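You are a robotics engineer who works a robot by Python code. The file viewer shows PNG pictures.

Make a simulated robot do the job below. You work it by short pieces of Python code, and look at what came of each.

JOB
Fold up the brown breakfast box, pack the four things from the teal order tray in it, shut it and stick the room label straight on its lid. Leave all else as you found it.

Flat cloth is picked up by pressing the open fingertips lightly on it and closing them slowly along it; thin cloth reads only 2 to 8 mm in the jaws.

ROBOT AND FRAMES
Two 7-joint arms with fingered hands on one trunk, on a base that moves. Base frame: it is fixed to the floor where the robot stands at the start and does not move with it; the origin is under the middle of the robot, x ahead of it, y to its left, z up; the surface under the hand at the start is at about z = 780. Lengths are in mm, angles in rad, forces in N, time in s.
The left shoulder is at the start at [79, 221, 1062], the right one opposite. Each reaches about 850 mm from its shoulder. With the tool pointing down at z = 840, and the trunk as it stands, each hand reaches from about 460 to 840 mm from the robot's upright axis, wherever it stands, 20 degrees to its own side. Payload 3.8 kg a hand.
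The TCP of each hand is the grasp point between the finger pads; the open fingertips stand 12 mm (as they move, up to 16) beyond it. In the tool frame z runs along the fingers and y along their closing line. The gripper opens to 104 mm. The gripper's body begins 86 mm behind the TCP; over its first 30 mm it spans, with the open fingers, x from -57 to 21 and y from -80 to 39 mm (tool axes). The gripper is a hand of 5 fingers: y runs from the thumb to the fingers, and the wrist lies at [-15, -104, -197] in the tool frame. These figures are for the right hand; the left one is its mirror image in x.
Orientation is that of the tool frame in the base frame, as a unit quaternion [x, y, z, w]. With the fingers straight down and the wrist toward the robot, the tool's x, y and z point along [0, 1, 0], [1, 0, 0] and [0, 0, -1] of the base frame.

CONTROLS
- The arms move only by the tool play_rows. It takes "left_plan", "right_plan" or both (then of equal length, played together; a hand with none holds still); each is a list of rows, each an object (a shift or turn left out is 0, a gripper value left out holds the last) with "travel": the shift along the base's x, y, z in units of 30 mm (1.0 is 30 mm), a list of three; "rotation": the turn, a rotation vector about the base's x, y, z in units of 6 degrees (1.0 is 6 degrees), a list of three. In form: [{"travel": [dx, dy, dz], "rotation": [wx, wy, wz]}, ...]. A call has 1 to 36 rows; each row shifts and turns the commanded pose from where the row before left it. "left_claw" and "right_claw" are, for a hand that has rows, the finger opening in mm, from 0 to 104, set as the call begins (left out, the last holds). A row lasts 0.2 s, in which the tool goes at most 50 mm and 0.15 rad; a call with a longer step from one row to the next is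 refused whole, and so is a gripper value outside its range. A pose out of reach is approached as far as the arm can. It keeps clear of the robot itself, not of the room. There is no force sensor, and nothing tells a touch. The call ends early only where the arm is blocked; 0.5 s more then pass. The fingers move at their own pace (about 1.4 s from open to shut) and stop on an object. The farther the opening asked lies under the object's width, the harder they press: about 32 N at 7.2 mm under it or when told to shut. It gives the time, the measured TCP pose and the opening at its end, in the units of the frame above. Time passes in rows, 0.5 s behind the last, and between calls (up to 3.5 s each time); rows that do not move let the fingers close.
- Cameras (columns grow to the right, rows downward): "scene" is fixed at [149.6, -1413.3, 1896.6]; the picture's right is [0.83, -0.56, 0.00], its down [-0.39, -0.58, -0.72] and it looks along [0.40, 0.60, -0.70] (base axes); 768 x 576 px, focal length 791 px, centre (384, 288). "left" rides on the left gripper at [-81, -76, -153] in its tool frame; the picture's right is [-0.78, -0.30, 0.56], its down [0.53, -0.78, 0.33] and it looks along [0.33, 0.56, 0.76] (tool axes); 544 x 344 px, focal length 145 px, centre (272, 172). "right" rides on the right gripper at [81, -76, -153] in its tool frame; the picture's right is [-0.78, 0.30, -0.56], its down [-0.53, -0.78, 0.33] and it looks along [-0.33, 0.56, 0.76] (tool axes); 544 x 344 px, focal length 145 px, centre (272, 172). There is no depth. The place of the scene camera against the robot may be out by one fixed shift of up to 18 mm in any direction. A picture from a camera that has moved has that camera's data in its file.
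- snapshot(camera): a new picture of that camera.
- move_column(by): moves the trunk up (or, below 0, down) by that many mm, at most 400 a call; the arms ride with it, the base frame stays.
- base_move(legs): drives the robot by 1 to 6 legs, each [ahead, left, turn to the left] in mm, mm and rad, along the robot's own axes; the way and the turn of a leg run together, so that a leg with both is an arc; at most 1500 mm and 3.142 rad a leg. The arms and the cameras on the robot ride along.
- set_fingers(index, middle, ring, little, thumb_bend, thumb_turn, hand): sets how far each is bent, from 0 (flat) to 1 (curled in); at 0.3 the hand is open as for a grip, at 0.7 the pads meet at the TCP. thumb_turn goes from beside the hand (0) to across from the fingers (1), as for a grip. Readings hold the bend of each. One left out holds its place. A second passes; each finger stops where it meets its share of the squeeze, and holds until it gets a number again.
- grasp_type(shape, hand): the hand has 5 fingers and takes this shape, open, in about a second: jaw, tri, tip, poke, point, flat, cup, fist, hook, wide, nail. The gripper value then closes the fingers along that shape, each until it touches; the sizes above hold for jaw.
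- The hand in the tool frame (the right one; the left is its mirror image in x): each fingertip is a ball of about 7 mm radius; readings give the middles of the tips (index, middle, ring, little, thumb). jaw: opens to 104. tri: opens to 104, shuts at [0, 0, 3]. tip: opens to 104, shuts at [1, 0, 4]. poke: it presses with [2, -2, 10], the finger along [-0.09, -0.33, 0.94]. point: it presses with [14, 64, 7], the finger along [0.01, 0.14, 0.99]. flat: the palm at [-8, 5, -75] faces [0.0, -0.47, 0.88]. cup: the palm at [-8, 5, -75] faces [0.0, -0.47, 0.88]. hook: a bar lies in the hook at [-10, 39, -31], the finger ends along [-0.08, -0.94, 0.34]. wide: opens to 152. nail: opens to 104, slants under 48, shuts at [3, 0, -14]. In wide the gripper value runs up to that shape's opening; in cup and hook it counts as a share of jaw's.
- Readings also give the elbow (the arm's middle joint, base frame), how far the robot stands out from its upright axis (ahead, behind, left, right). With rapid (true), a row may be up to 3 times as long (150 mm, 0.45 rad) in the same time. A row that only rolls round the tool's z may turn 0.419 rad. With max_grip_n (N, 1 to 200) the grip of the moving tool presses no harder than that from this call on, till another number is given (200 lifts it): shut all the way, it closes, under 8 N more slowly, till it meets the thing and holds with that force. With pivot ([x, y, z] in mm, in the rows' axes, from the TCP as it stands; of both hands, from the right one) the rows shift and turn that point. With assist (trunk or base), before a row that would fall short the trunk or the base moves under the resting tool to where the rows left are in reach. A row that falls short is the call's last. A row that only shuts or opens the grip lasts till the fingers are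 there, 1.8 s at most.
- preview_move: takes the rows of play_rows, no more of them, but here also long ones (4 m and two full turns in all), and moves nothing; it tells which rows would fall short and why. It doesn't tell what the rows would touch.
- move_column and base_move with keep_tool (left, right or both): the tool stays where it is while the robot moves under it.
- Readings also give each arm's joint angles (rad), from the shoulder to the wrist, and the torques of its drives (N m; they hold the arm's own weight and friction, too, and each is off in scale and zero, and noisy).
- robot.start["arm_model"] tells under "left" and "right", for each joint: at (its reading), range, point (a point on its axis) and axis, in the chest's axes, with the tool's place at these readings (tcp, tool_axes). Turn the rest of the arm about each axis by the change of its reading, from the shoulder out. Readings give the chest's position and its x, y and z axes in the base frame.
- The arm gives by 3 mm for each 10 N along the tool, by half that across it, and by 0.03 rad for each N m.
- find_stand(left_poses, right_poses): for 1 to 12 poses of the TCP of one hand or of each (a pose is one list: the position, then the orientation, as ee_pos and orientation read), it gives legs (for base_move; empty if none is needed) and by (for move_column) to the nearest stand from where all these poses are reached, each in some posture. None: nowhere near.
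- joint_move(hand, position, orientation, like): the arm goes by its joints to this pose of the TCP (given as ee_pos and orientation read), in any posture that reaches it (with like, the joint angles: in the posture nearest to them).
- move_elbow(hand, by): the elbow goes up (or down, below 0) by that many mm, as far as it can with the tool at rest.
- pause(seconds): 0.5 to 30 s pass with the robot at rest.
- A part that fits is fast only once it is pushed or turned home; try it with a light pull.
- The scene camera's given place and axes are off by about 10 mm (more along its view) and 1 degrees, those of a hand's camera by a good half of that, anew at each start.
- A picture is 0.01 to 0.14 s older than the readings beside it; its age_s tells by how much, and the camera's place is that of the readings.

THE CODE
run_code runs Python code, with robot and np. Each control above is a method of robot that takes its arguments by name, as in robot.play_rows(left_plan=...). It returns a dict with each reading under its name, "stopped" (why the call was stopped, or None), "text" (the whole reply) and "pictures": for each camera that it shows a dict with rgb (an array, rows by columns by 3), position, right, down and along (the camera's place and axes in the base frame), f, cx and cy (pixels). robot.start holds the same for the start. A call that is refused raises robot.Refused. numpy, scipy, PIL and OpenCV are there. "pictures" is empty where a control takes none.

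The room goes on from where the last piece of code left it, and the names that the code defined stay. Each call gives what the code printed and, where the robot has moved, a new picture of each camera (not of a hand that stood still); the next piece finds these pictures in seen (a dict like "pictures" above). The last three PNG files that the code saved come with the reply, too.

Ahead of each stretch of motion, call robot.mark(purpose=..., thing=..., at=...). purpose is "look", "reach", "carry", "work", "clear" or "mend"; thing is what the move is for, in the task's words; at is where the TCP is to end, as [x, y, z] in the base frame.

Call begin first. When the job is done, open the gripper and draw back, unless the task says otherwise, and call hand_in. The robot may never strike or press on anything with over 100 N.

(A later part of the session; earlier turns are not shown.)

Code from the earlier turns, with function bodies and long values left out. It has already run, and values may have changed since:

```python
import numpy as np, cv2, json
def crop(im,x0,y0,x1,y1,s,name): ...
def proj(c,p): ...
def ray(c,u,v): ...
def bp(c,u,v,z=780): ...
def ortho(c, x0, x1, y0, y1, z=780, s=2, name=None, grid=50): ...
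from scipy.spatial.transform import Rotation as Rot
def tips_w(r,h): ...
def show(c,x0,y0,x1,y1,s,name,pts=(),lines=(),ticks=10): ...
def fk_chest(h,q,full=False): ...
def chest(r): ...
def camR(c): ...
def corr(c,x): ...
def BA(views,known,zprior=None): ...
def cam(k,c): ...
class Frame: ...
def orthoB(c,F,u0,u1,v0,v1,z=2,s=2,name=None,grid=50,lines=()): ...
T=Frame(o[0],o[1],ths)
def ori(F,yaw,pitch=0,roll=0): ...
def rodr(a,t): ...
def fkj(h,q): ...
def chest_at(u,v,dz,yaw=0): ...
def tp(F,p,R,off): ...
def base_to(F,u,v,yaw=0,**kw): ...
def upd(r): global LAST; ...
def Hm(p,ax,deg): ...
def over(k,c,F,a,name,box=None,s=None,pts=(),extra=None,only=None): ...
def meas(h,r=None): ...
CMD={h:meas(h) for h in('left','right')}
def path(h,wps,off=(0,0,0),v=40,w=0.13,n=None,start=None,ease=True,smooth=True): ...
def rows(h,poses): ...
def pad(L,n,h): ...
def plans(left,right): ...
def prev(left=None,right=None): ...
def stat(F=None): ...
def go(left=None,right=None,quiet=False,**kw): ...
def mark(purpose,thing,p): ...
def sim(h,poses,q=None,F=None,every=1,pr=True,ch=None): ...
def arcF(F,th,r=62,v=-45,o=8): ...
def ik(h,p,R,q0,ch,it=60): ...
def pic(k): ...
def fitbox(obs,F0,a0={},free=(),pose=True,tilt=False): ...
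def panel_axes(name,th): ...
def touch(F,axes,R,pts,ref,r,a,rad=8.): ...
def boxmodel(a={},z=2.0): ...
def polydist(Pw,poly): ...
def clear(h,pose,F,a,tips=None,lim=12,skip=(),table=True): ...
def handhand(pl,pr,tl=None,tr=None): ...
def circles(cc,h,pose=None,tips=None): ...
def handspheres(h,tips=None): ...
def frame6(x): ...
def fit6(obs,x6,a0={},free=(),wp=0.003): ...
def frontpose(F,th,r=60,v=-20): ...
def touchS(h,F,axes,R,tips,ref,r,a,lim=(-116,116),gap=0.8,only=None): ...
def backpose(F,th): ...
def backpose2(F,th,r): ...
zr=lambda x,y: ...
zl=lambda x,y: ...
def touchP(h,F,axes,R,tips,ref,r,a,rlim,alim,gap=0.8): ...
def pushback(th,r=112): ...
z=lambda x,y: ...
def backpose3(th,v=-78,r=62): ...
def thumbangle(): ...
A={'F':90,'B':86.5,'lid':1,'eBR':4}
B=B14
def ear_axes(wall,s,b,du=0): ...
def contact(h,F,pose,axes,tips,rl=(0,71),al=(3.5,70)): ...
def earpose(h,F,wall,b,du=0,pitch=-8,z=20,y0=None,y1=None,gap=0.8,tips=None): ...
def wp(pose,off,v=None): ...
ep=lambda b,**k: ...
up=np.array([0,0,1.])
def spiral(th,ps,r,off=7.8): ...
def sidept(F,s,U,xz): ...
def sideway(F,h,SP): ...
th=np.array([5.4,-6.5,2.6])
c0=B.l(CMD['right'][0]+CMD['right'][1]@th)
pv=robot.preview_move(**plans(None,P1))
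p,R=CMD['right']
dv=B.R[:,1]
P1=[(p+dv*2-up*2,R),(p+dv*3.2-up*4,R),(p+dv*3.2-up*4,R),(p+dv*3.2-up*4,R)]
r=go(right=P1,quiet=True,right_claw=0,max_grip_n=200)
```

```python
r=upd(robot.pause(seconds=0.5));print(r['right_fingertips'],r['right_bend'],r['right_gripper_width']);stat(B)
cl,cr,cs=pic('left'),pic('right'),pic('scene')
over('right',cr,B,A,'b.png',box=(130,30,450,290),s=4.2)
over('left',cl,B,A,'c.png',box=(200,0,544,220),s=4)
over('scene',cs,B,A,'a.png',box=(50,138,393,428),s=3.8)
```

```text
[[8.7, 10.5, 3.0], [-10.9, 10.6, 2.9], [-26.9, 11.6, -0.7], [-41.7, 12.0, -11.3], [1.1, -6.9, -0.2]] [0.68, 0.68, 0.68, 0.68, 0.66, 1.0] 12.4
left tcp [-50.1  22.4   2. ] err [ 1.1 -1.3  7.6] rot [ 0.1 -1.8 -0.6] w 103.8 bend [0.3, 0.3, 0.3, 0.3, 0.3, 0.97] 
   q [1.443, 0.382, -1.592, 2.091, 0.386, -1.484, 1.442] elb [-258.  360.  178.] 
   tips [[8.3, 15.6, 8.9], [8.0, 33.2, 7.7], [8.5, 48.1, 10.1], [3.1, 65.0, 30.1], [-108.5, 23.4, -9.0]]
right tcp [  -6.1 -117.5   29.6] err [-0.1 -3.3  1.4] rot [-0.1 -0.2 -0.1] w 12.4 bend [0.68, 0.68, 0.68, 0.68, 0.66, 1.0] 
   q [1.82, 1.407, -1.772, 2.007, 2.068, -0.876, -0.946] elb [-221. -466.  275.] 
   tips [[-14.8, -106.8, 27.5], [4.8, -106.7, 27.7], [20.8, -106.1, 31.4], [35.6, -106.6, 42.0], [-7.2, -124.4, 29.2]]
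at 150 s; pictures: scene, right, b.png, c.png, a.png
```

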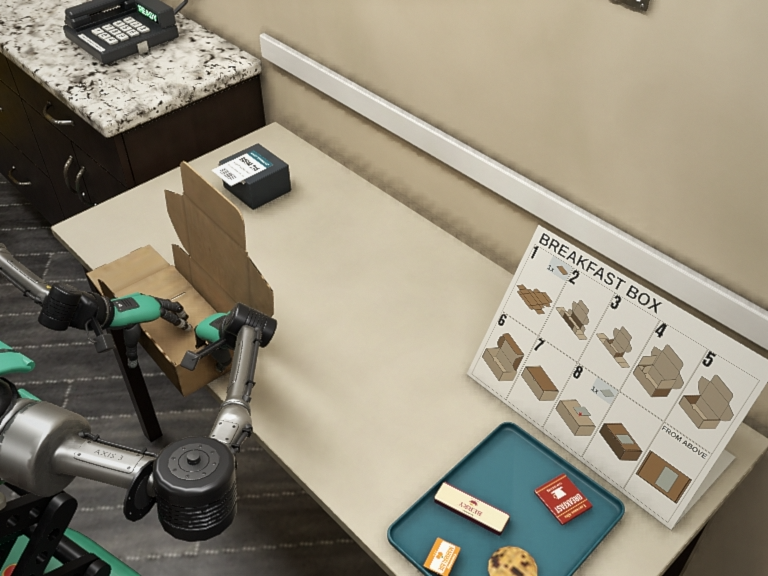

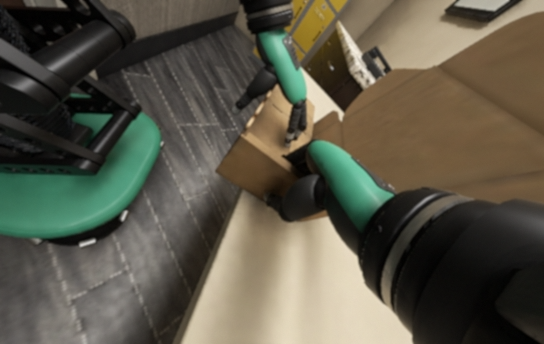

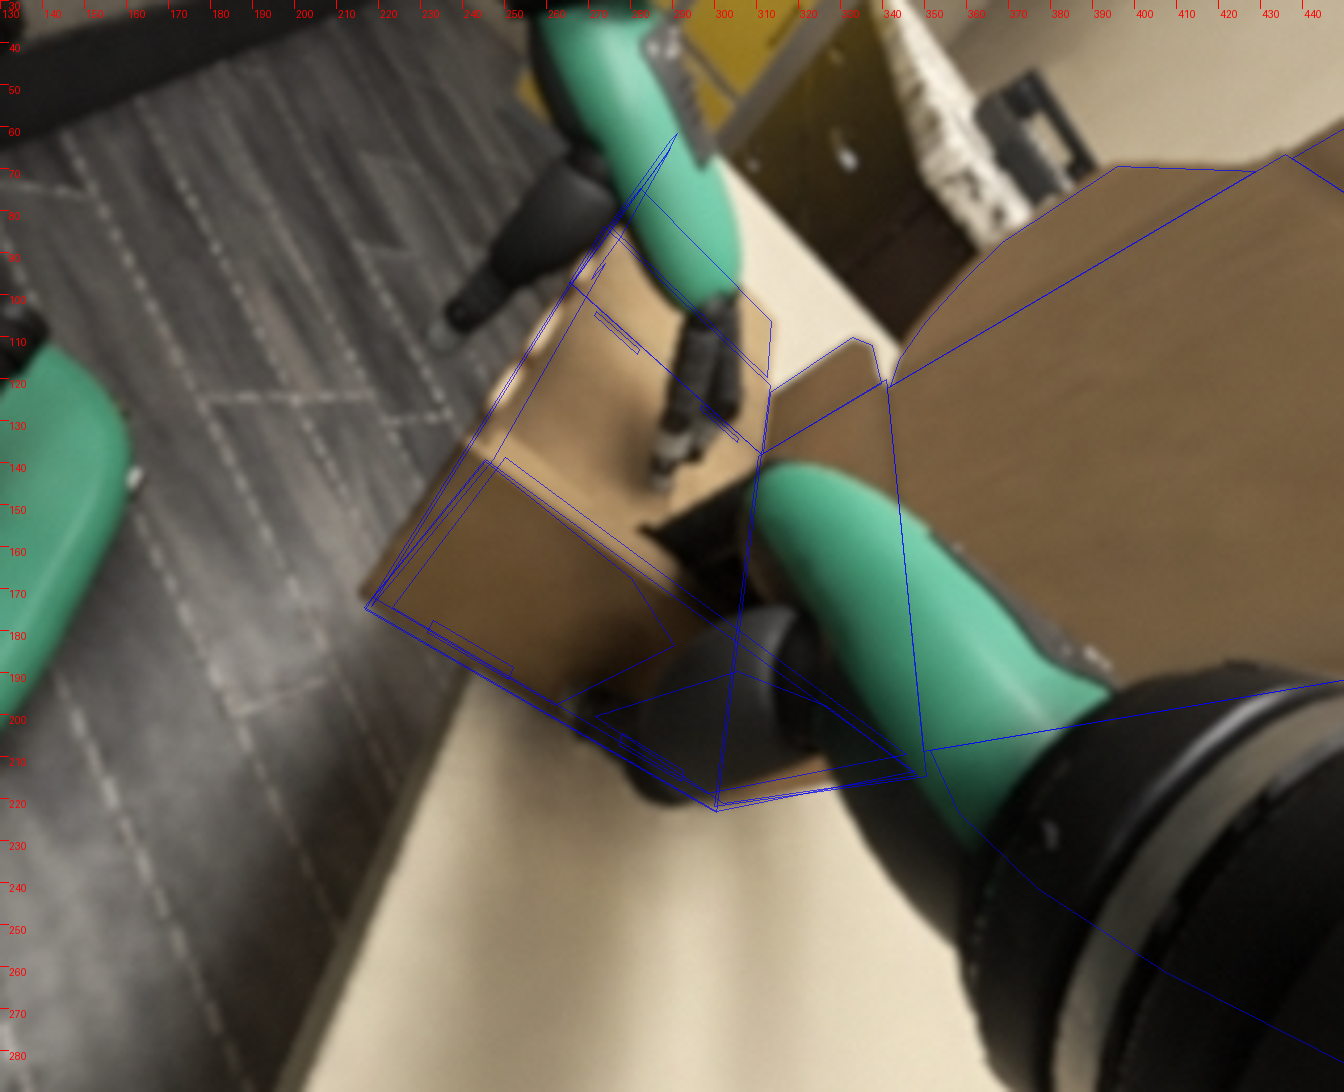

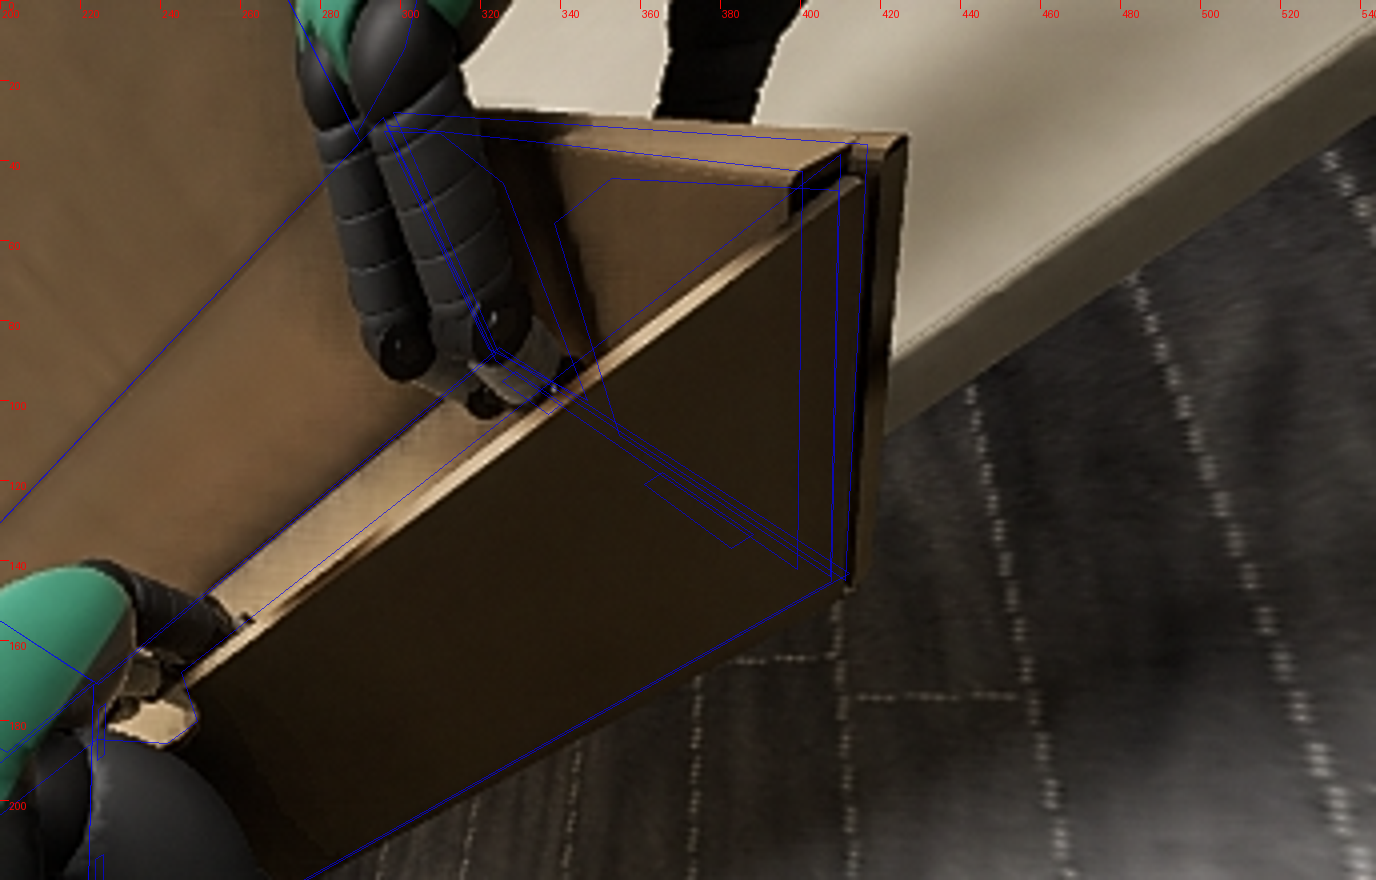

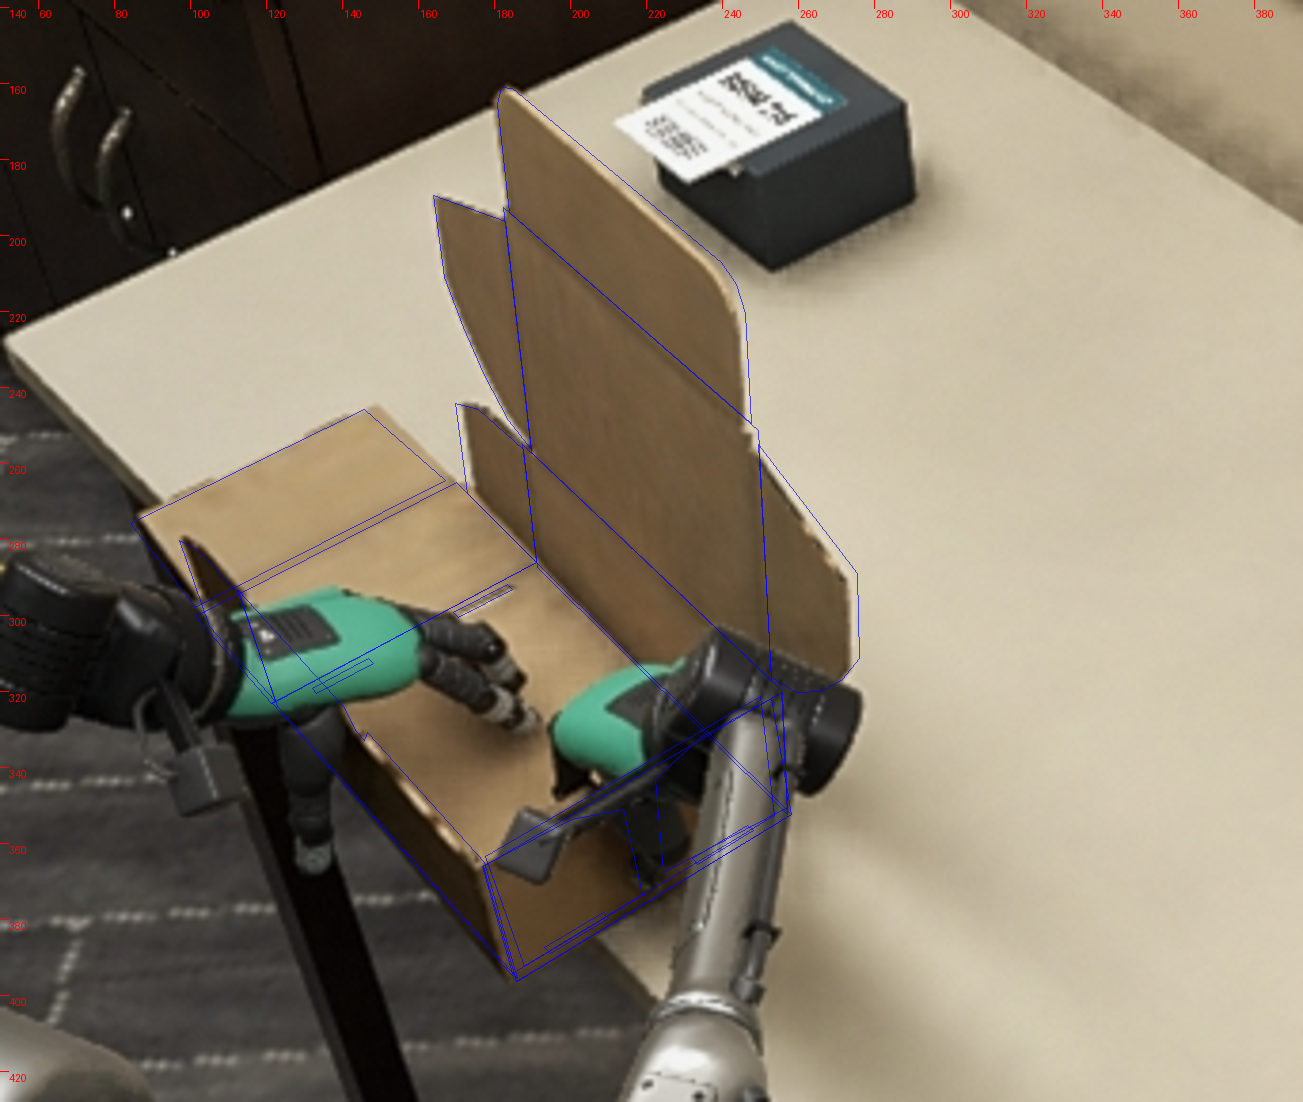

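```python
def boxF(u,v,yaw,z=1.5):
    p=T.w([u,v,0]);return Frame(p[0],p[1],T.th+np.radians(yaw),T.o[2]+z)
print(B.o,boxF(39.6,5.8,-1.9).o,B.th,boxF(39.6,5.8,-1.9).th)
for yaw,du_ in((-2.7,0),):
    Bn=boxF(39.4,6.0,yaw)
    over('scene',cs,Bn,dict(A,B=85,F=89),'a.png',box=(70,150,300,410),s=4.6)
    over('right',cr,Bn,dict(A,B=85,F=89),'b.png',box=(180,30,450,250),s=5)
```

```text
[ 400.004 -380.431  781.5  ] [ 399.97  -380.427  781.5  ] 0.12257152371050056 0.12324606869237875
at 150 s; pictures: a.png, b.png
```

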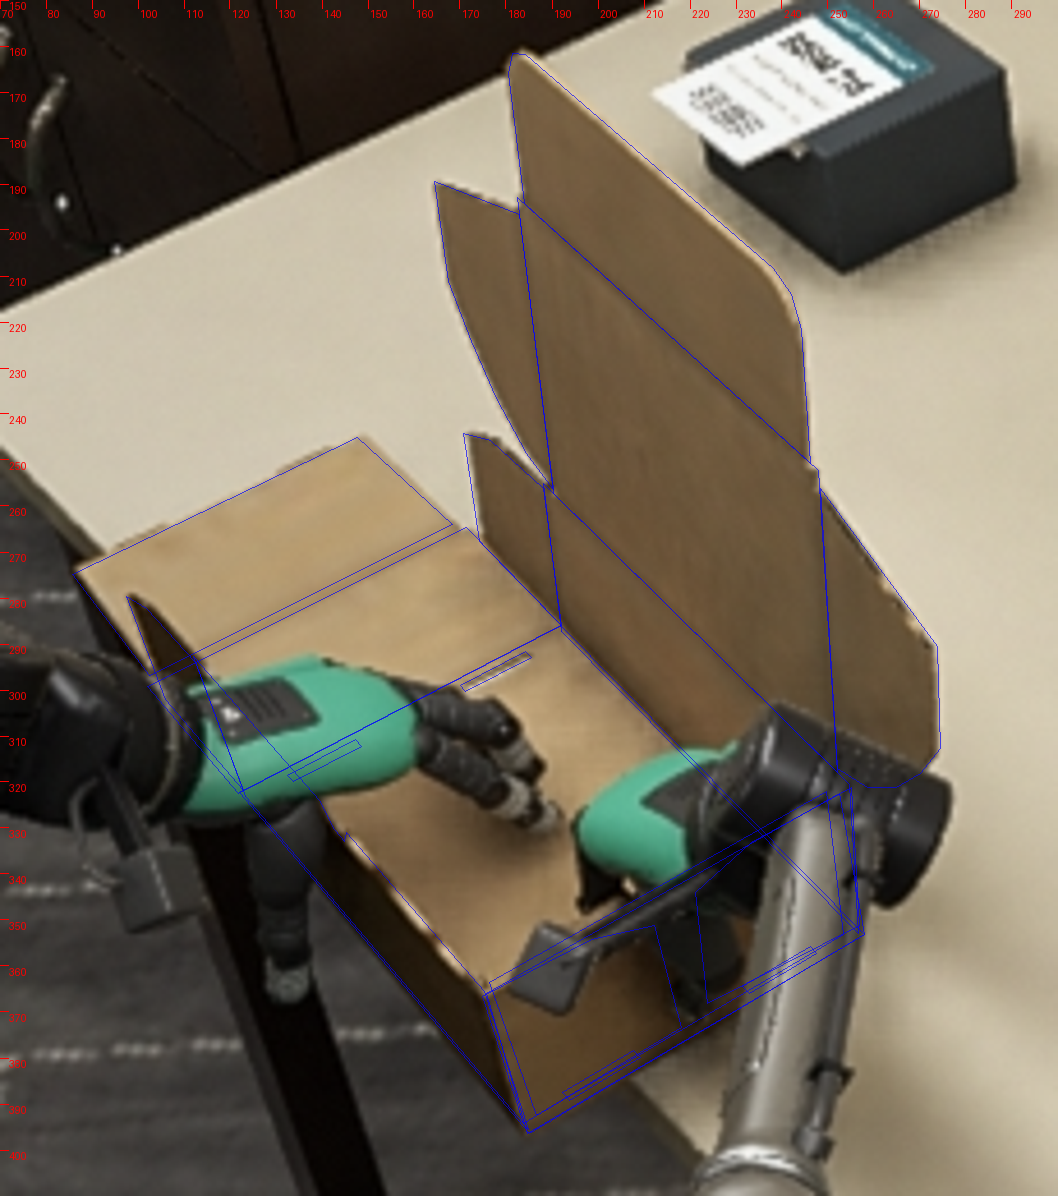

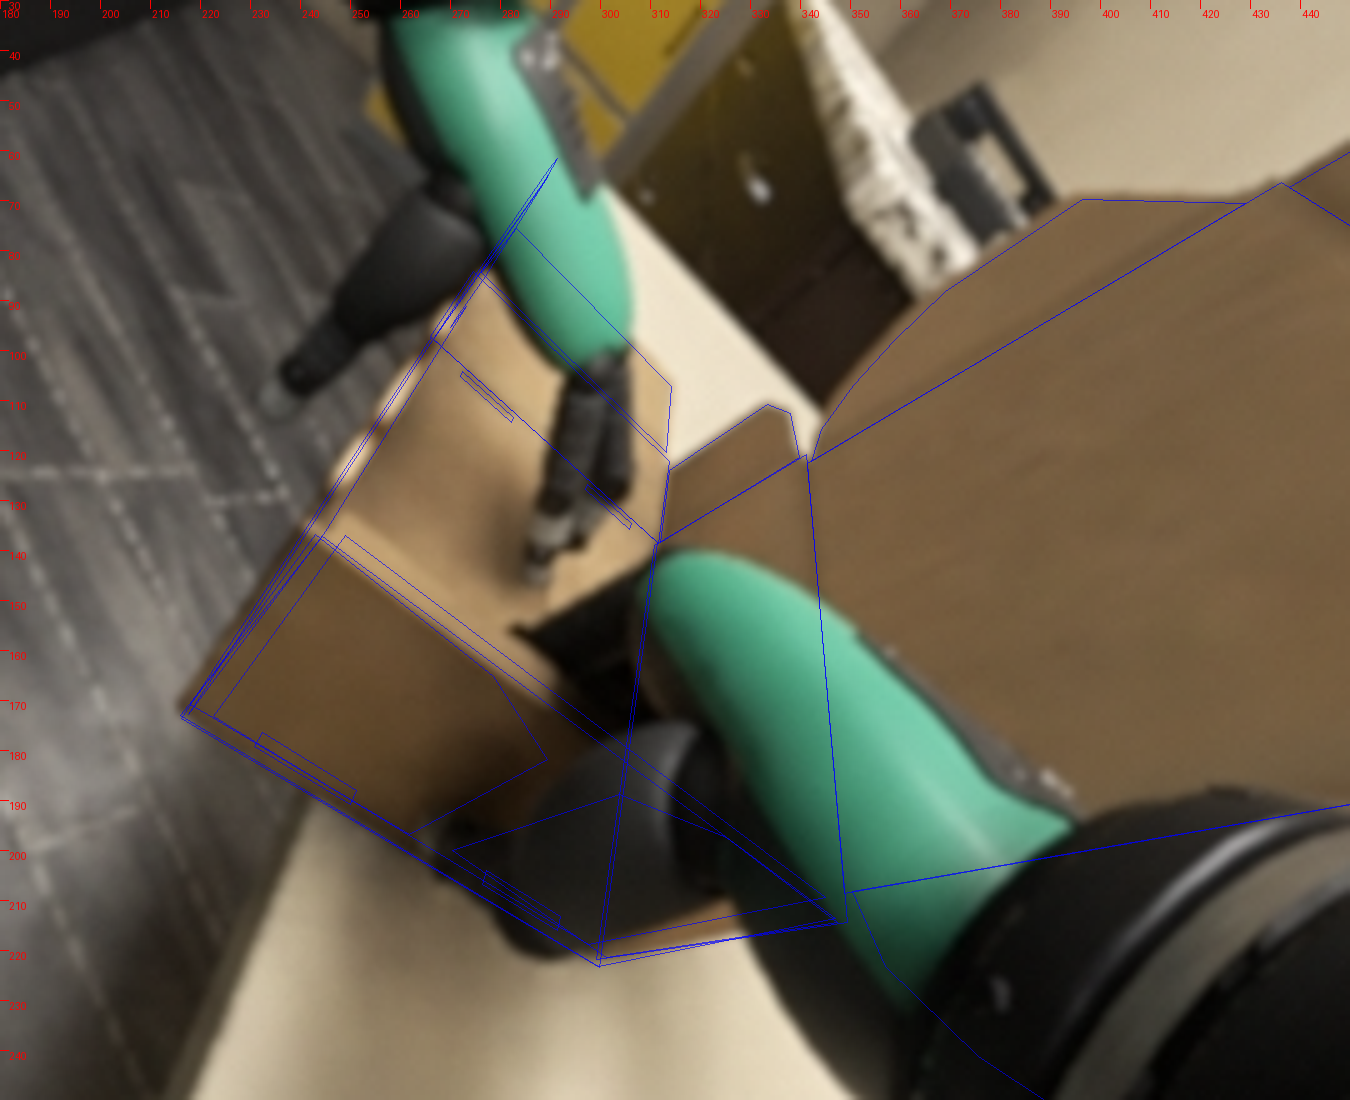

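```python
B=B15=boxF(39.4,6.3,-2.7);A.update(B=85,F=89)
piv=B.w([0,-115,0]);Rz=Rot.from_euler('z',4.7,degrees=True).as_matrix()
c=T.l(piv+Rz@(B.o-piv));Bp=boxF(c[0],c[1],2.0);print(c.round(1),'left panel corner',T.l(Bp.w([-70.5,288,0])).round())
FL2=np.array([[-7,96,-24],[11,106,-19],[25,-15,-53],[38,-14,-59],[0,-59,2.]])
HL=np.array([[-7,85,-12],[11,91.5,-7],[28,86,-13],[45,70,-29],[-4,-6.5,2.6]])
pb=[earpose('left',Bp,'B',b,1,tips=FL2,y0=100,y1=56) for b in (0,30,60,90,120,139)]
pf=[earpose('left',Bp,'F',b,tips=FL2,y0=78,y1=120) for b in (0,45,90,139)]
SPl=[(0,0,88,13,-59,54,20,-8,12),(22,21,64,7.8,-50,62,20,-4,20),(65,43,52,7.8,-12,84,23,0,22),(90,62,61,7.8,3,90,25,0,12),(90,95,70,7.8,3,90,25,0,14)]
ps=[(w[0]-w[1]@HL[1],w[1]) for w in sideway(Bp,'left',SPl)]+[(Bp.w([-6,116,30]),ori(Bp,-90,5))]
mid=[(Bp.w([-50,120,120]),ori(Bp,-35,2)),(Bp.w([0,260,90]),ori(Bp,-70,-5))]
for nm,ch in(('now',None),('yaw0',chest_at(-464,3,0,0))):
    print(nm);sim('left',[x for p in mid+pb+pf+ps for x in (p,p)],ch=ch,every=2)
```

```text
[30.   6.4  1.5] left panel corner [-51. 292.   2.]
now
1 0.0 [ 1.72  0.84 -1.37  2.2   1.23 -1.13  0.59] mg 0.32 j 4 elb [-279.  476.  268.] wr [-109.  198.  315.]
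3 0.0 [ 1.66  0.9  -1.33  1.67  1.84 -1.26 -0.71] mg 0.74 j 6 elb [-296.  486.  258.] wr [  2. 352. 297.]
5 0.0 [ 1.67  0.25 -1.38  0.56  1.87 -1.57 -1.65] mg 0.43 j 6 elb [-173.  343.  246.] wr [156. 351. 227.]
7 0.0 [ 1.6   0.57 -1.37  1.13  1.86 -1.41 -1.28] mg 0.6 j 6 elb [-224.  423.  233.] wr [ 97. 352. 227.]
9 0.0 [ 1.57  0.75 -1.38  1.49  1.8  -1.27 -0.96] mg 0.74 j 6 elb [-264.  460.  231.] wr [ 41. 336. 227.]
11 0.0 [ 1.55  0.85 -1.41  1.75  1.68 -1.15 -0.62] mg 0.76 j 4 elb [-288.  477.  233.] wr [ -9. 303. 227.]
13 0.0 [ 1.57  0.85 -1.44  1.9   1.53 -1.08 -0.27] mg 0.61 j 4 elb [-287.  477.  233.] wr [-37. 262. 227.]
15 0.0 [ 1.57  0.8  -1.46  1.93  1.43 -1.07 -0.08] mg 0.59 j 4 elb [-276.  469.  232.] wr [-42. 237. 227.]
17 0.0 [ 1.5   1.22 -1.4   2.08  1.78 -1.15 -0.8 ] mg 0.43 j 4 elb [-386.  518.  249.] wr [-101.  354.  227.]
19 0.0 [ 1.54  0.95 -1.38  1.74  1.85 -1.31 -1.1 ] mg 0.7 j 6 elb [-312.  491.  235.] wr [-15. 349. 227.]
21 0.0 [ 1.58  0.67 -1.39  1.45  1.87 -1.44 -1.32] mg 0.56 j 6 elb [-246.  444.  230.] wr [ 53. 306. 227.]
23 0.0 [ 1.6   0.47 -1.41  1.31  1.88 -1.53 -1.48] mg 0.47 j 6 elb [-206.  399.  230.] wr [ 83. 243. 227.]
25 0.0 [ 1.01  1.58 -1.34  2.    2.64 -0.46 -1.76] mg 0.22 j 5 elb [-490.  522.  269.] wr [-210.  481.  100.]
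27 0.0 [ 1.14  1.53 -1.18  2.03  2.39 -0.73 -1.34] mg 0.47 j 5 elb [-475.  524.  268.] wr [-161.  468.  186.]
29 0.0 [ 1.32  0.99 -1.07  1.68  2.27 -1.19 -1.21] mg 0.6 j 5 elb [-334.  495.  208.] wr [-19. 403. 234.]
31 0.0 [ 1.34  0.74 -1.11  1.56  2.2  -1.18 -1.2 ] mg 0.66 j 5 elb [-277.  456.  187.] wr [ 26. 329. 216.]
33 0.0 [ 1.28  0.69 -1.12  1.55  2.15 -1.13 -1.23] mg 0.71 j 5 elb [-273.  444.  170.] wr [ 26. 308. 181.]
35 0.0 [ 1.47  0.61 -1.3   1.59  1.87 -1.17 -0.95] mg 0.84 j 6 elb [-240.  430.  204.] wr [ 31. 244. 219.]
36 0.0 [ 1.47  0.61 -1.29  1.59  1.86 -1.17 -0.95] mg 0.83 j 6 elb [-240.  430.  203.] wr [ 31. 244. 219.]
yaw0
1 0.0 [ 1.68  1.22 -1.31  2.41  1.23 -1.14  0.68] mg 0.1 j 4 elb [-259.  488.  272.] wr [-109.  198.  315.]
3 0.0 [ 1.62  1.34 -1.3   1.91  1.89 -1.21 -0.68] mg 0.61 j 4 elb [-290.  501.  271.] wr [  2. 352. 297.]
5 0.0 [ 1.59  0.81 -1.36  1.11  1.91 -1.48 -1.45] mg 0.53 j 6 elb [-167.  415.  239.] wr [156. 351. 227.]
7 0.0 [ 1.54  1.03 -1.35  1.46  1.9  -1.33 -1.19] mg 0.67 j 6 elb [-214.  458.  241.] wr [ 97. 352. 227.]
9 0.0 [ 1.51  1.19 -1.35  1.75  1.84 -1.19 -0.9 ] mg 0.76 j 4 elb [-253.  483.  246.] wr [ 41. 335. 227.]
11 0.0 [ 1.49  1.27 -1.37  1.99  1.71 -1.07 -0.57] mg 0.53 j 4 elb [-276.  494.  251.] wr [ -9. 303. 227.]
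13 0.0 [ 1.5   1.26 -1.39  2.13  1.52 -1.02 -0.2 ] mg 0.39 j 4 elb [-272.  492.  250.] wr [-37. 262. 227.]
15 0.0 [ 1.5   1.2  -1.4   2.15  1.41 -1.02  0.  ] mg 0.36 j 4 elb [-258.  485.  245.] wr [-42. 237. 227.]
17 0.0 [ 1.43  1.66 -1.39  2.27  1.85 -1.03 -0.84] mg 0.24 j 4 elb [-381.  517.  286.] wr [-101.  354.  227.]
19 0.0 [ 1.46  1.38 -1.34  1.96  1.91 -1.22 -1.08] mg 0.55 j 4 elb [-303.  504.  259.] wr [-15. 349. 227.]
21 0.0 [ 1.49  1.1  -1.32  1.72  1.9  -1.38 -1.25] mg 0.63 j 6 elb [-232.  470.  238.] wr [ 53. 306. 227.]
23 0.0 [ 1.53  0.89 -1.34  1.62  1.89 -1.48 -1.38] mg 0.53 j 6 elb [-186.  433.  229.] wr [ 83. 243. 227.]
25 0.4 [ 1.48  1.96 -1.92  2.1   2.86 -0.48 -2.03] mg 0.0 j 5 elb [-470.  504.  301.] wr [-210.  481.  100.]
27 0.0 [ 1.38  1.96 -1.54  2.16  2.65 -0.69 -1.6 ] mg 0.22 j 5 elb [-461.  505.  318.] wr [-161.  468.  186.]
29 0.0 [ 1.4   1.47 -1.26  1.89  2.51 -1.04 -1.35] mg 0.35 j 5 elb [-328.  511.  266.] wr [-19. 403. 234.]
31 0.0 [ 1.39  1.21 -1.26  1.81  2.42 -1.   -1.29] mg 0.44 j 5 elb [-263.  486.  236.] wr [ 26. 329. 216.]
33 0.0 [ 1.32  1.15 -1.26  1.8   2.38 -0.94 -1.32] mg 0.49 j 5 elb [-253.  478.  220.] wr [ 26. 308. 181.]
35 0.0 [ 1.52  1.04 -1.39  1.85  1.96 -1.02 -0.9 ] mg 0.66 j 4 elb [-217.  460.  235.] wr [ 31. 244. 219.]
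36 0.0 [ 1.51  1.03 -1.39  1.85  1.95 -1.02 -0.9 ] mg 0.66 j 4 elb [-217.  460.  235.] wr [ 31. 244. 219.]
at 150 s; pictures: none, as the robot has not moved
```

```python
cs0=cam('scene',cs)
for z in (880,920):
    print([T.l(bp(cs0,u,v,z)).round().tolist() for u,v in((108,135),(0,55),(260,68))])
print(T.l(bp(cs0,51,228,780)).round(),T.l(bp(cs0,276,122,780)).round())
pl,RL=CMD['left'];pr,RR=CMD['right']
hi=(Bp.w([-30,300,80]),ori(Bp,-62,-4))
PL=path('left',[(pl+up*22-B.R[:,0]*3,RL,16),(pl+up*112-B.R[:,0]*4+B.R[:,1]*25,ori(B,-12,4),42),(Bp.w([-48,190,122]),ori(Bp,-38,0),45),hi+(45,)],w=0.14)
PR=[(pr,RR)]*5
for a in (0.6,1.9,3.3,4.3,4.7):
    Rz=Rot.from_euler('z',a,degrees=True).as_matrix();PR.append((piv+Rz@(pr-piv),Rz@RR))
print(len(PL),len(PR))
for p in PL: print(B.l(p[0]).round(),clear('left',p,B,A,lim=14),handhand(p,CMD['right']))
pv=robot.preview_move(**plans(PL,PR));print(pv['text'][:60])
```

```text
[[216.0, 578.0, 100.0], [200.0, 1113.0, 100.0], [655.0, 586.0, 100.0]]
[[193.0, 516.0, 140.0], [177.0, 1031.0, 140.0], [614.0, 524.0, 140.0]]
[  1. 490.   0.] [619. 488.   0.]
12 10
[-52.  22.  -1.] midT/floor:-6 idxT/floor:-5 ringT/floor:-4 midT/table:-3 idxT/table:-1 ringT/table:-0 th/F:1 palm/F:1 idx/mid:77
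[-54.  22.  15.] th/F:6 midT/floor:10 idxT/floor:11 ringT/floor:13 idx/mid:76
[-55.  27.  50.]  idx/mid:76
[-55.  39.  93.]  idxT/mid:86
[-56.  56. 110.]  idxT/mid:101
[-63.  93. 116.]  idxT/mid:132
[-70. 139. 120.]  idxT/mid:174
[-73. 182. 122.]  idxT/mid:212
[-71. 217. 118.]  idxT/mid:240
[-68. 250. 107.]  idxT/mid:267
[-65. 281.  90.]  idxT/mid:293
[-64. 296.  80.]  idxT/mid:306
every row is in reach
left fingertips at the last pose, as n
at 150 s; pictures: scene
```

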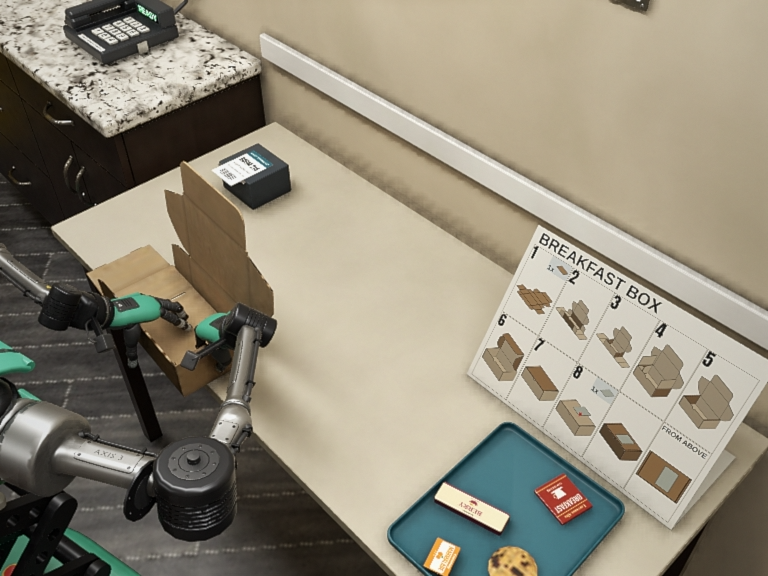

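```python
mark('reach','left back ear of the box',hi[0])
r=go(left=PL,right=PR,quiet=True)
r=upd(robot.set_fingers(hand='left',index=0,middle=0,ring=0.95,little=0.95));print(r['left_fingertips'],r['left_bend']);stat(Bp)
cl,cr,cs=pic('left'),pic('right'),pic('scene')
over('right',cr,Bp,A,'b.png',box=(180,30,450,250),s=5)
over('left',cl,Bp,A,'c.png',box=(60,0,400,240),s=4)
over('scene',cs,Bp,A,'a.png',box=(60,150,300,410),s=4.6)
```

```text
[[-11.2, 82.5, -11.8], [9.8, 96.6, -12.0], [28.0, 13.7, -0.4], [43.5, 15.9, -10.0], [0.1, -59.4, 1.0]] [0.12, 0.07, 0.66, 0.63, 0.29, 0.97]
left tcp [-30.5 298.3  83. ] err [-0.5 -1.7  3. ] rot [-0.1  0.1 -0.3] w 129.1 bend [0.12, 0.07, 0.66, 0.63, 0.29, 0.97] 
   q [1.489, 1.079, -1.157, 1.817, 1.782, -1.251, -0.623] elb [-360.  512.  241.] 
   tips [[-1.7, 219.5, 89.1], [23.4, 216.9, 88.3], [0.7, 299.2, 82.4], [15.7, 303.9, 91.7], [-58.0, 350.9, 86.1]]
right tcp [  -6.  -117.6   30.4] err [-1.8 -2.9  2.2] rot [-0.4 -0.2 -0. ] w 8.7 bend [0.68, 0.7, 0.69, 0.7, 0.67, 1.0] 
   q [1.817, 1.388, -1.754, 1.983, 2.11, -0.935, -1.031] elb [-234. -449.  274.] 
   tips [[-12.8, -106.7, 27.6], [5.5, -107.8, 29.5], [21.5, -107.5, 32.0], [34.7, -108.5, 43.8], [-6.5, -126.0, 28.5]]
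at 155 s; pictures: scene, right, left, b.png, c.png, a.png
```

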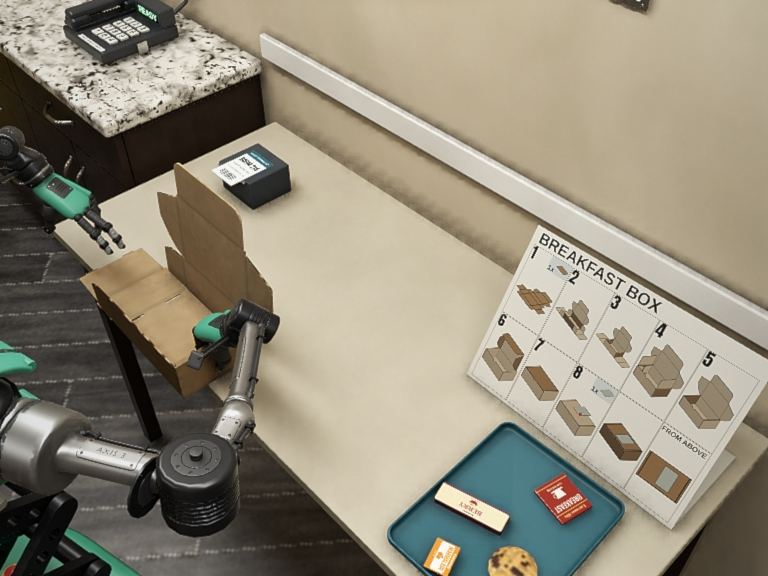

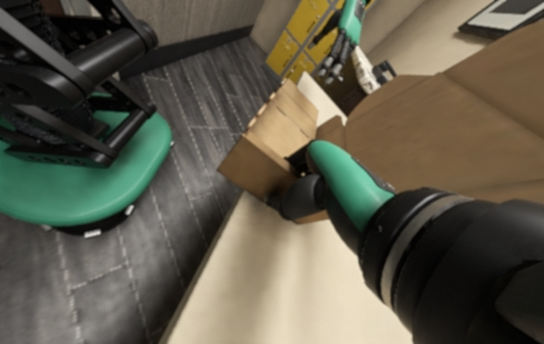

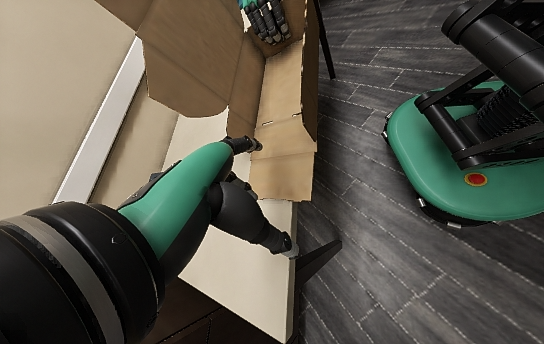

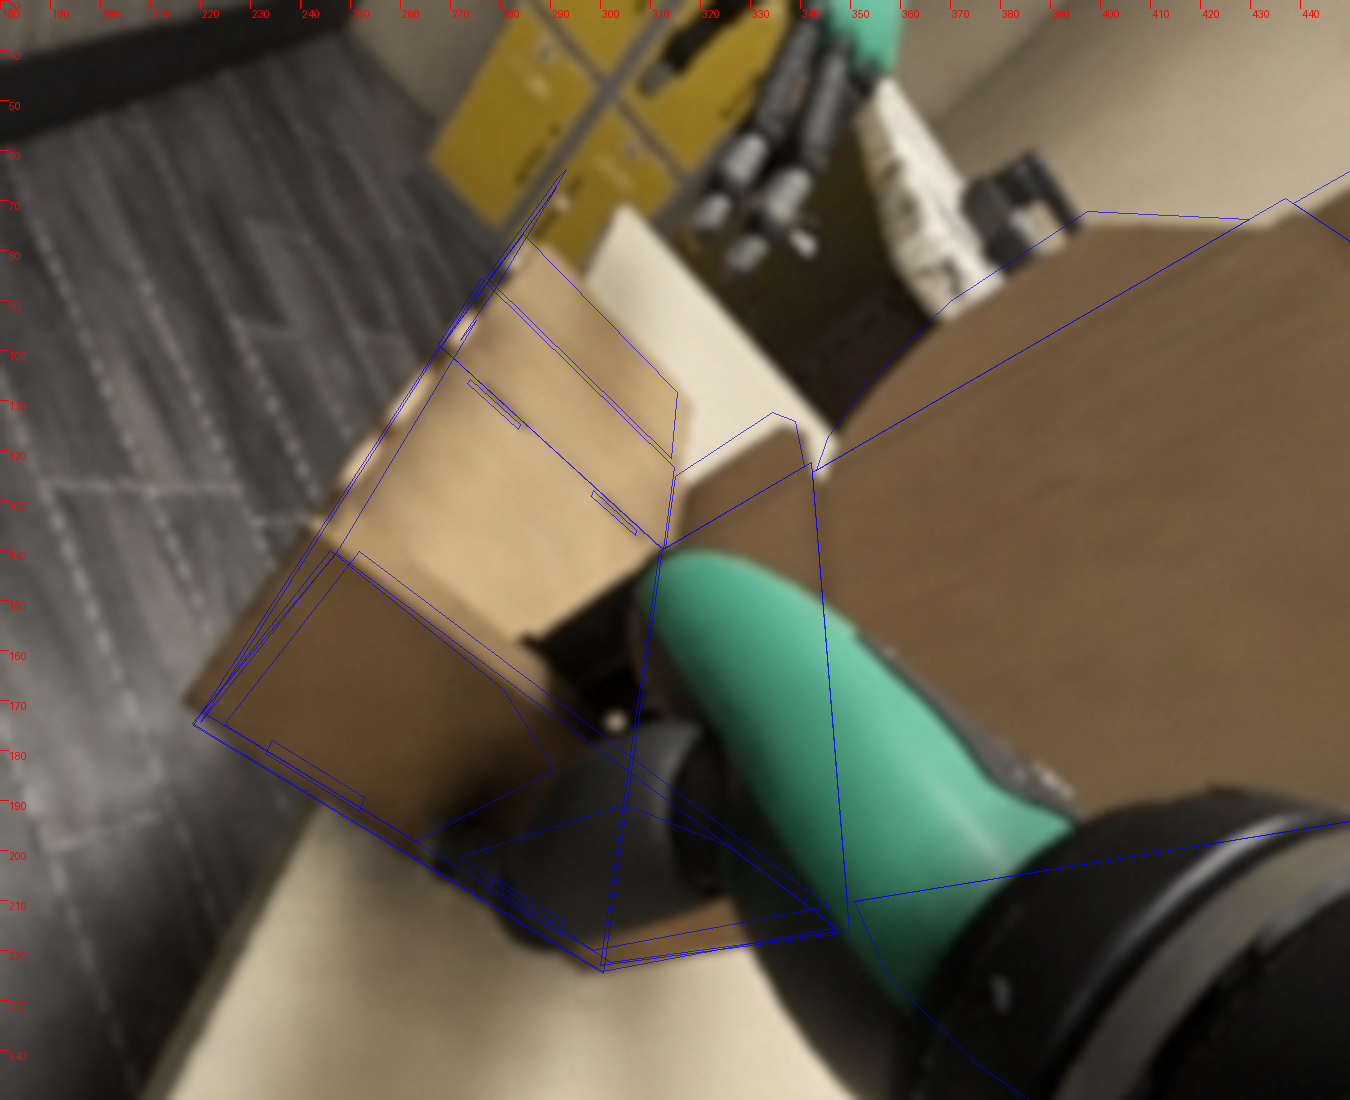

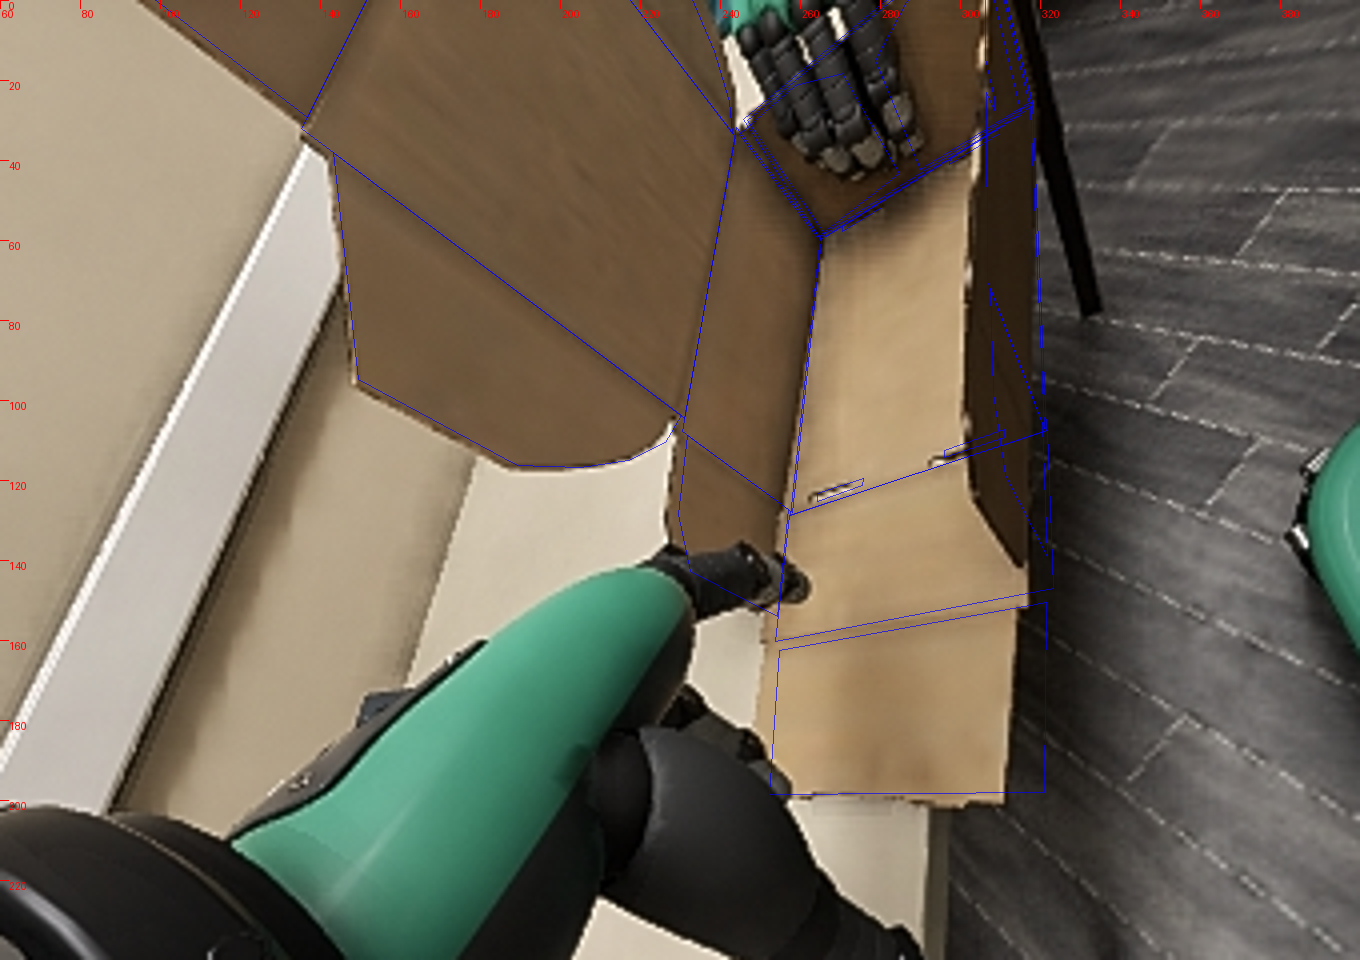

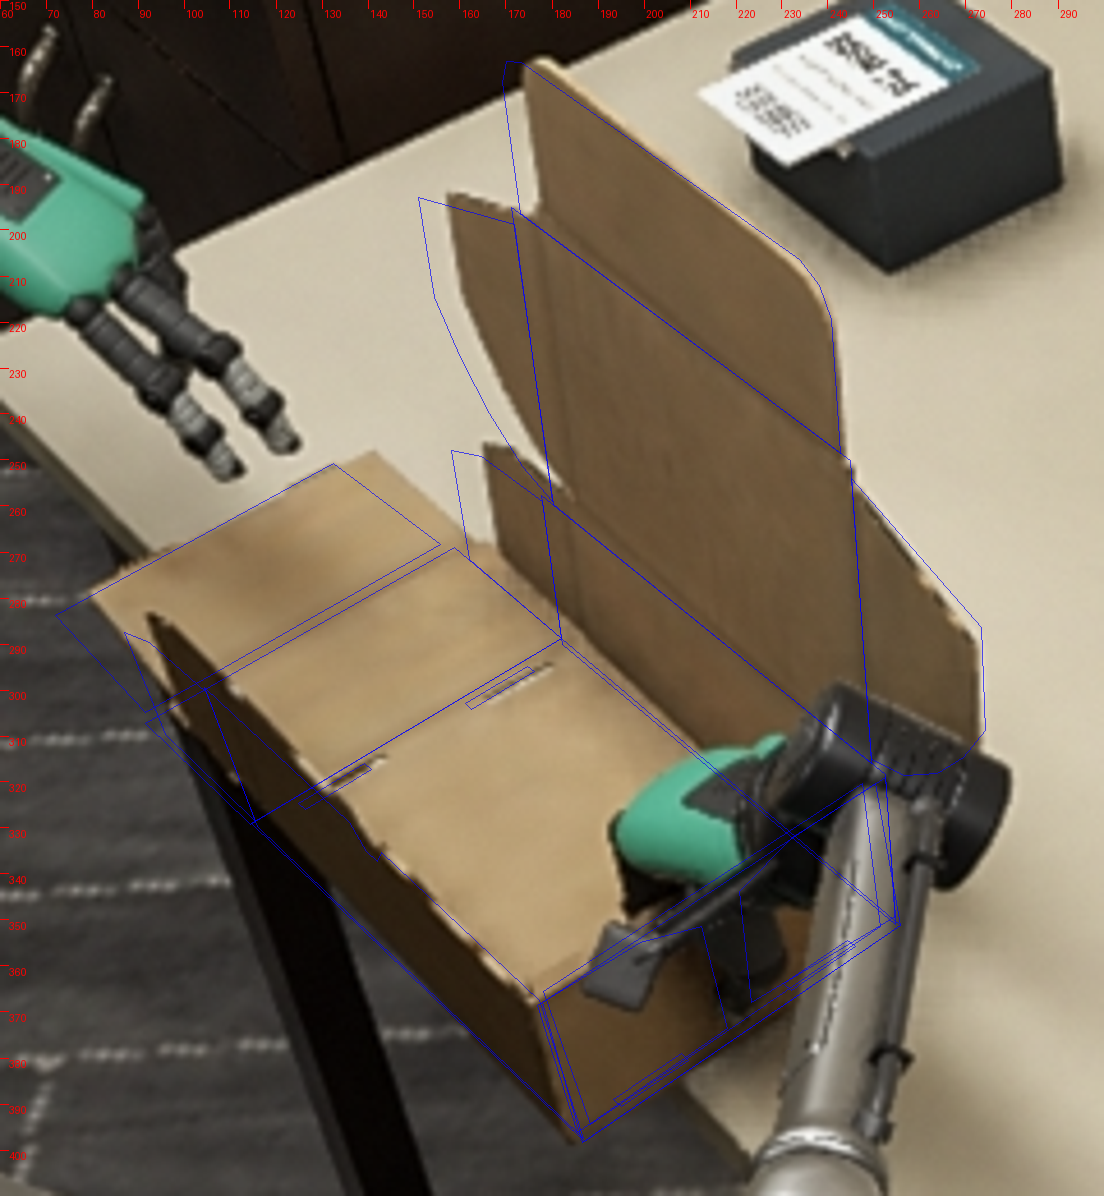

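```python
obs=[('scene',cs,'IL',1,(78.3,278.7)),('scene',cs,'IL',2,(141.7,248.0)),('scene',cs,'floor',3,(185.7,398.9)),('scene',cs,'eBL',2,(165,246.3)),('scene',cs,'dL',5,(157,191.7)),('scene',cs,'eFL',2,(91.7,283)),
('left',cl,'IL',1,(311,200.3)),('left',cl,'OL',1,(317.3,151)),('left',cl,'dL',5,(148.8,96.5)),('right',cr,'floor',3,(216.2,170))]
Ff,Af=fit6(obs,[33,6,0,1,0,0],A,free=('B','F'))
c=T.l(Ff.o);yw=np.degrees(np.arctan2((T.R.T@Ff.R)[1,0],(T.R.T@Ff.R)[0,0]))
B=B16=boxF(c[0],c[1],yw);print(T.l(B.w([-70.5,288,0])).round(1))
JO=np.array([[6.2,58.5,3],[-11,59,4],[-28,59.5,0],[-43,57,-19],[0,-59,2.]])
Rh=ori(B,90,-14)
hold=(tp(B,[8,-55,8.5],Rh,JO[1]),Rh)
print(B.l(hold[0]).round(),clear('right',hold,B,A,JO,lim=15))
```

```text
u v yaw z pitch roll [30.9  6.9 -1.1  0.7  0.1 -0.1] {'F': 89.9, 'B': 85.0, 'lid': 0.0, 'eBR': 90.0, 'eFR': 90.0, 'OR': 90.0, 'IR': 180.0} res [ 0.5  0.4 -1.3  0.4 -2.8 -0.3 -0.7  0.5  0.7  0.3  0.2  0.4 -0.2  0.4 -0.6 -0.1 -0.2 -0.5  0.6  0.4]
[-33.8 296.3   1.5]
[  -3. -111.   27.] midT/floor:-0 idxT/floor:1 midT/table:3 ringT/floor:4 idxT/table:4 th/OR:6 th/IR:11 mid/floor:13
at 155 s; pictures: none, as the robot has not moved
```

```python
A.update(F=90,B=85)
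FL2=np.array([[-12,96,-24],[11,106,-19],[25,-15,-53],[38,-14,-59],[0,-59,1.]])
hold=(tp(B,[8,-57,2.0],Rh,JO[1]),Rh)
P1=path('right',[(hold[0]+up*13,Rh)],n=6,w=0.1)
PR=P1+[P1[-1]]+path('right',[hold],start=P1[-1],n=4)
o=FL2[1]
eb=lambda b,**k:earpose('left',B,'B',b,1.7,tips=FL2,y0=102,y1=56,z=18,**k)
PL=path('left',[(B.w([82,222,52]),ori(B,-84,-6),26),(B.w([112,198,27]),ori(B,-97,-8),18),wp(eb(0,gap=9),o,14)],off=o,w=0.1)
print(len(PL),len(PR))
for p in PL: print(B.l(p[0]+p[1]@o).round(),clear('left',p,B,A,FL2,lim=16))
pv=robot.preview_move(**plans(PL,PR));assert 'every row is in reach' in pv['text'],pv['text']
mark('reach','box floor (hold it) and left back ear',hold[0])
r=go(left=PL,right=PR,quiet=True,right_claw=104);stat(B);print(r['left_fingertips'])
cl,cr,cs=pic('left'),pic('right'),pic('scene')
over('right',cr,B,A,'b.png',box=(180,30,450,250),s=5)
over('left',cl,B,A,'c.png',box=(60,0,400,240),s=4)
over('scene',cs,B,A,'a.png',box=(60,150,300,410),s=4.6)
```

```text
11 11
[ 25. 216.  87.] 
[ 41. 221.  79.] 
[ 55. 223.  70.] 
[ 69. 223.  61.] 
[ 82. 222.  52.] 
[ 96. 216.  41.] 
[108. 205.  31.] 
[113. 194.  25.] idxT/eBL:15
[116. 181.  21.] idxT/eBL:9 idx/eBL:14
[116. 167.  18.] idxT/eBL:8 idx/eBL:9
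[115. 160.  18.] idxT/eBL:8 idx/eBL:9
Traceback (most recent call last):
  File "code92", line 12, in <module>
    pv=robot.preview_move(**plans(PL,PR));assert 'every row is in reach' in pv['text'],pv['text']
                                                 ^^^^^^^^^^^^^^^^^^^^^^^^^^^^^^^^^^^^^
AssertionError: left hand would fall short: row 7, 8, 9 (row 7: the arm is stretched; short by 5.0 mm and 0.017 rad; the last pose is in reach with the trunk moved by -50.0 mm; with assist the robot looks for a place from which the rows are in reach)
left fingertips at the last pose, as now bent (base frame): [[464.0, -182.0, 797.0], [483.0, -198.0, 795.0], [508.0, -114.0, 795.0], [524.0, -120.0, 804.0], [486.0, -40.0, 804.0]]
right fingertips at the last pose, as now bent (base frame): [[395.0, -487.0, 796.0], [412.0, -485.0, 798.0], [429.0, -482.0, 801.0], [441.0, -477.0, 812.0], [403.0, -504.0, 804.0]]
at 155 s; pictures: scene
```

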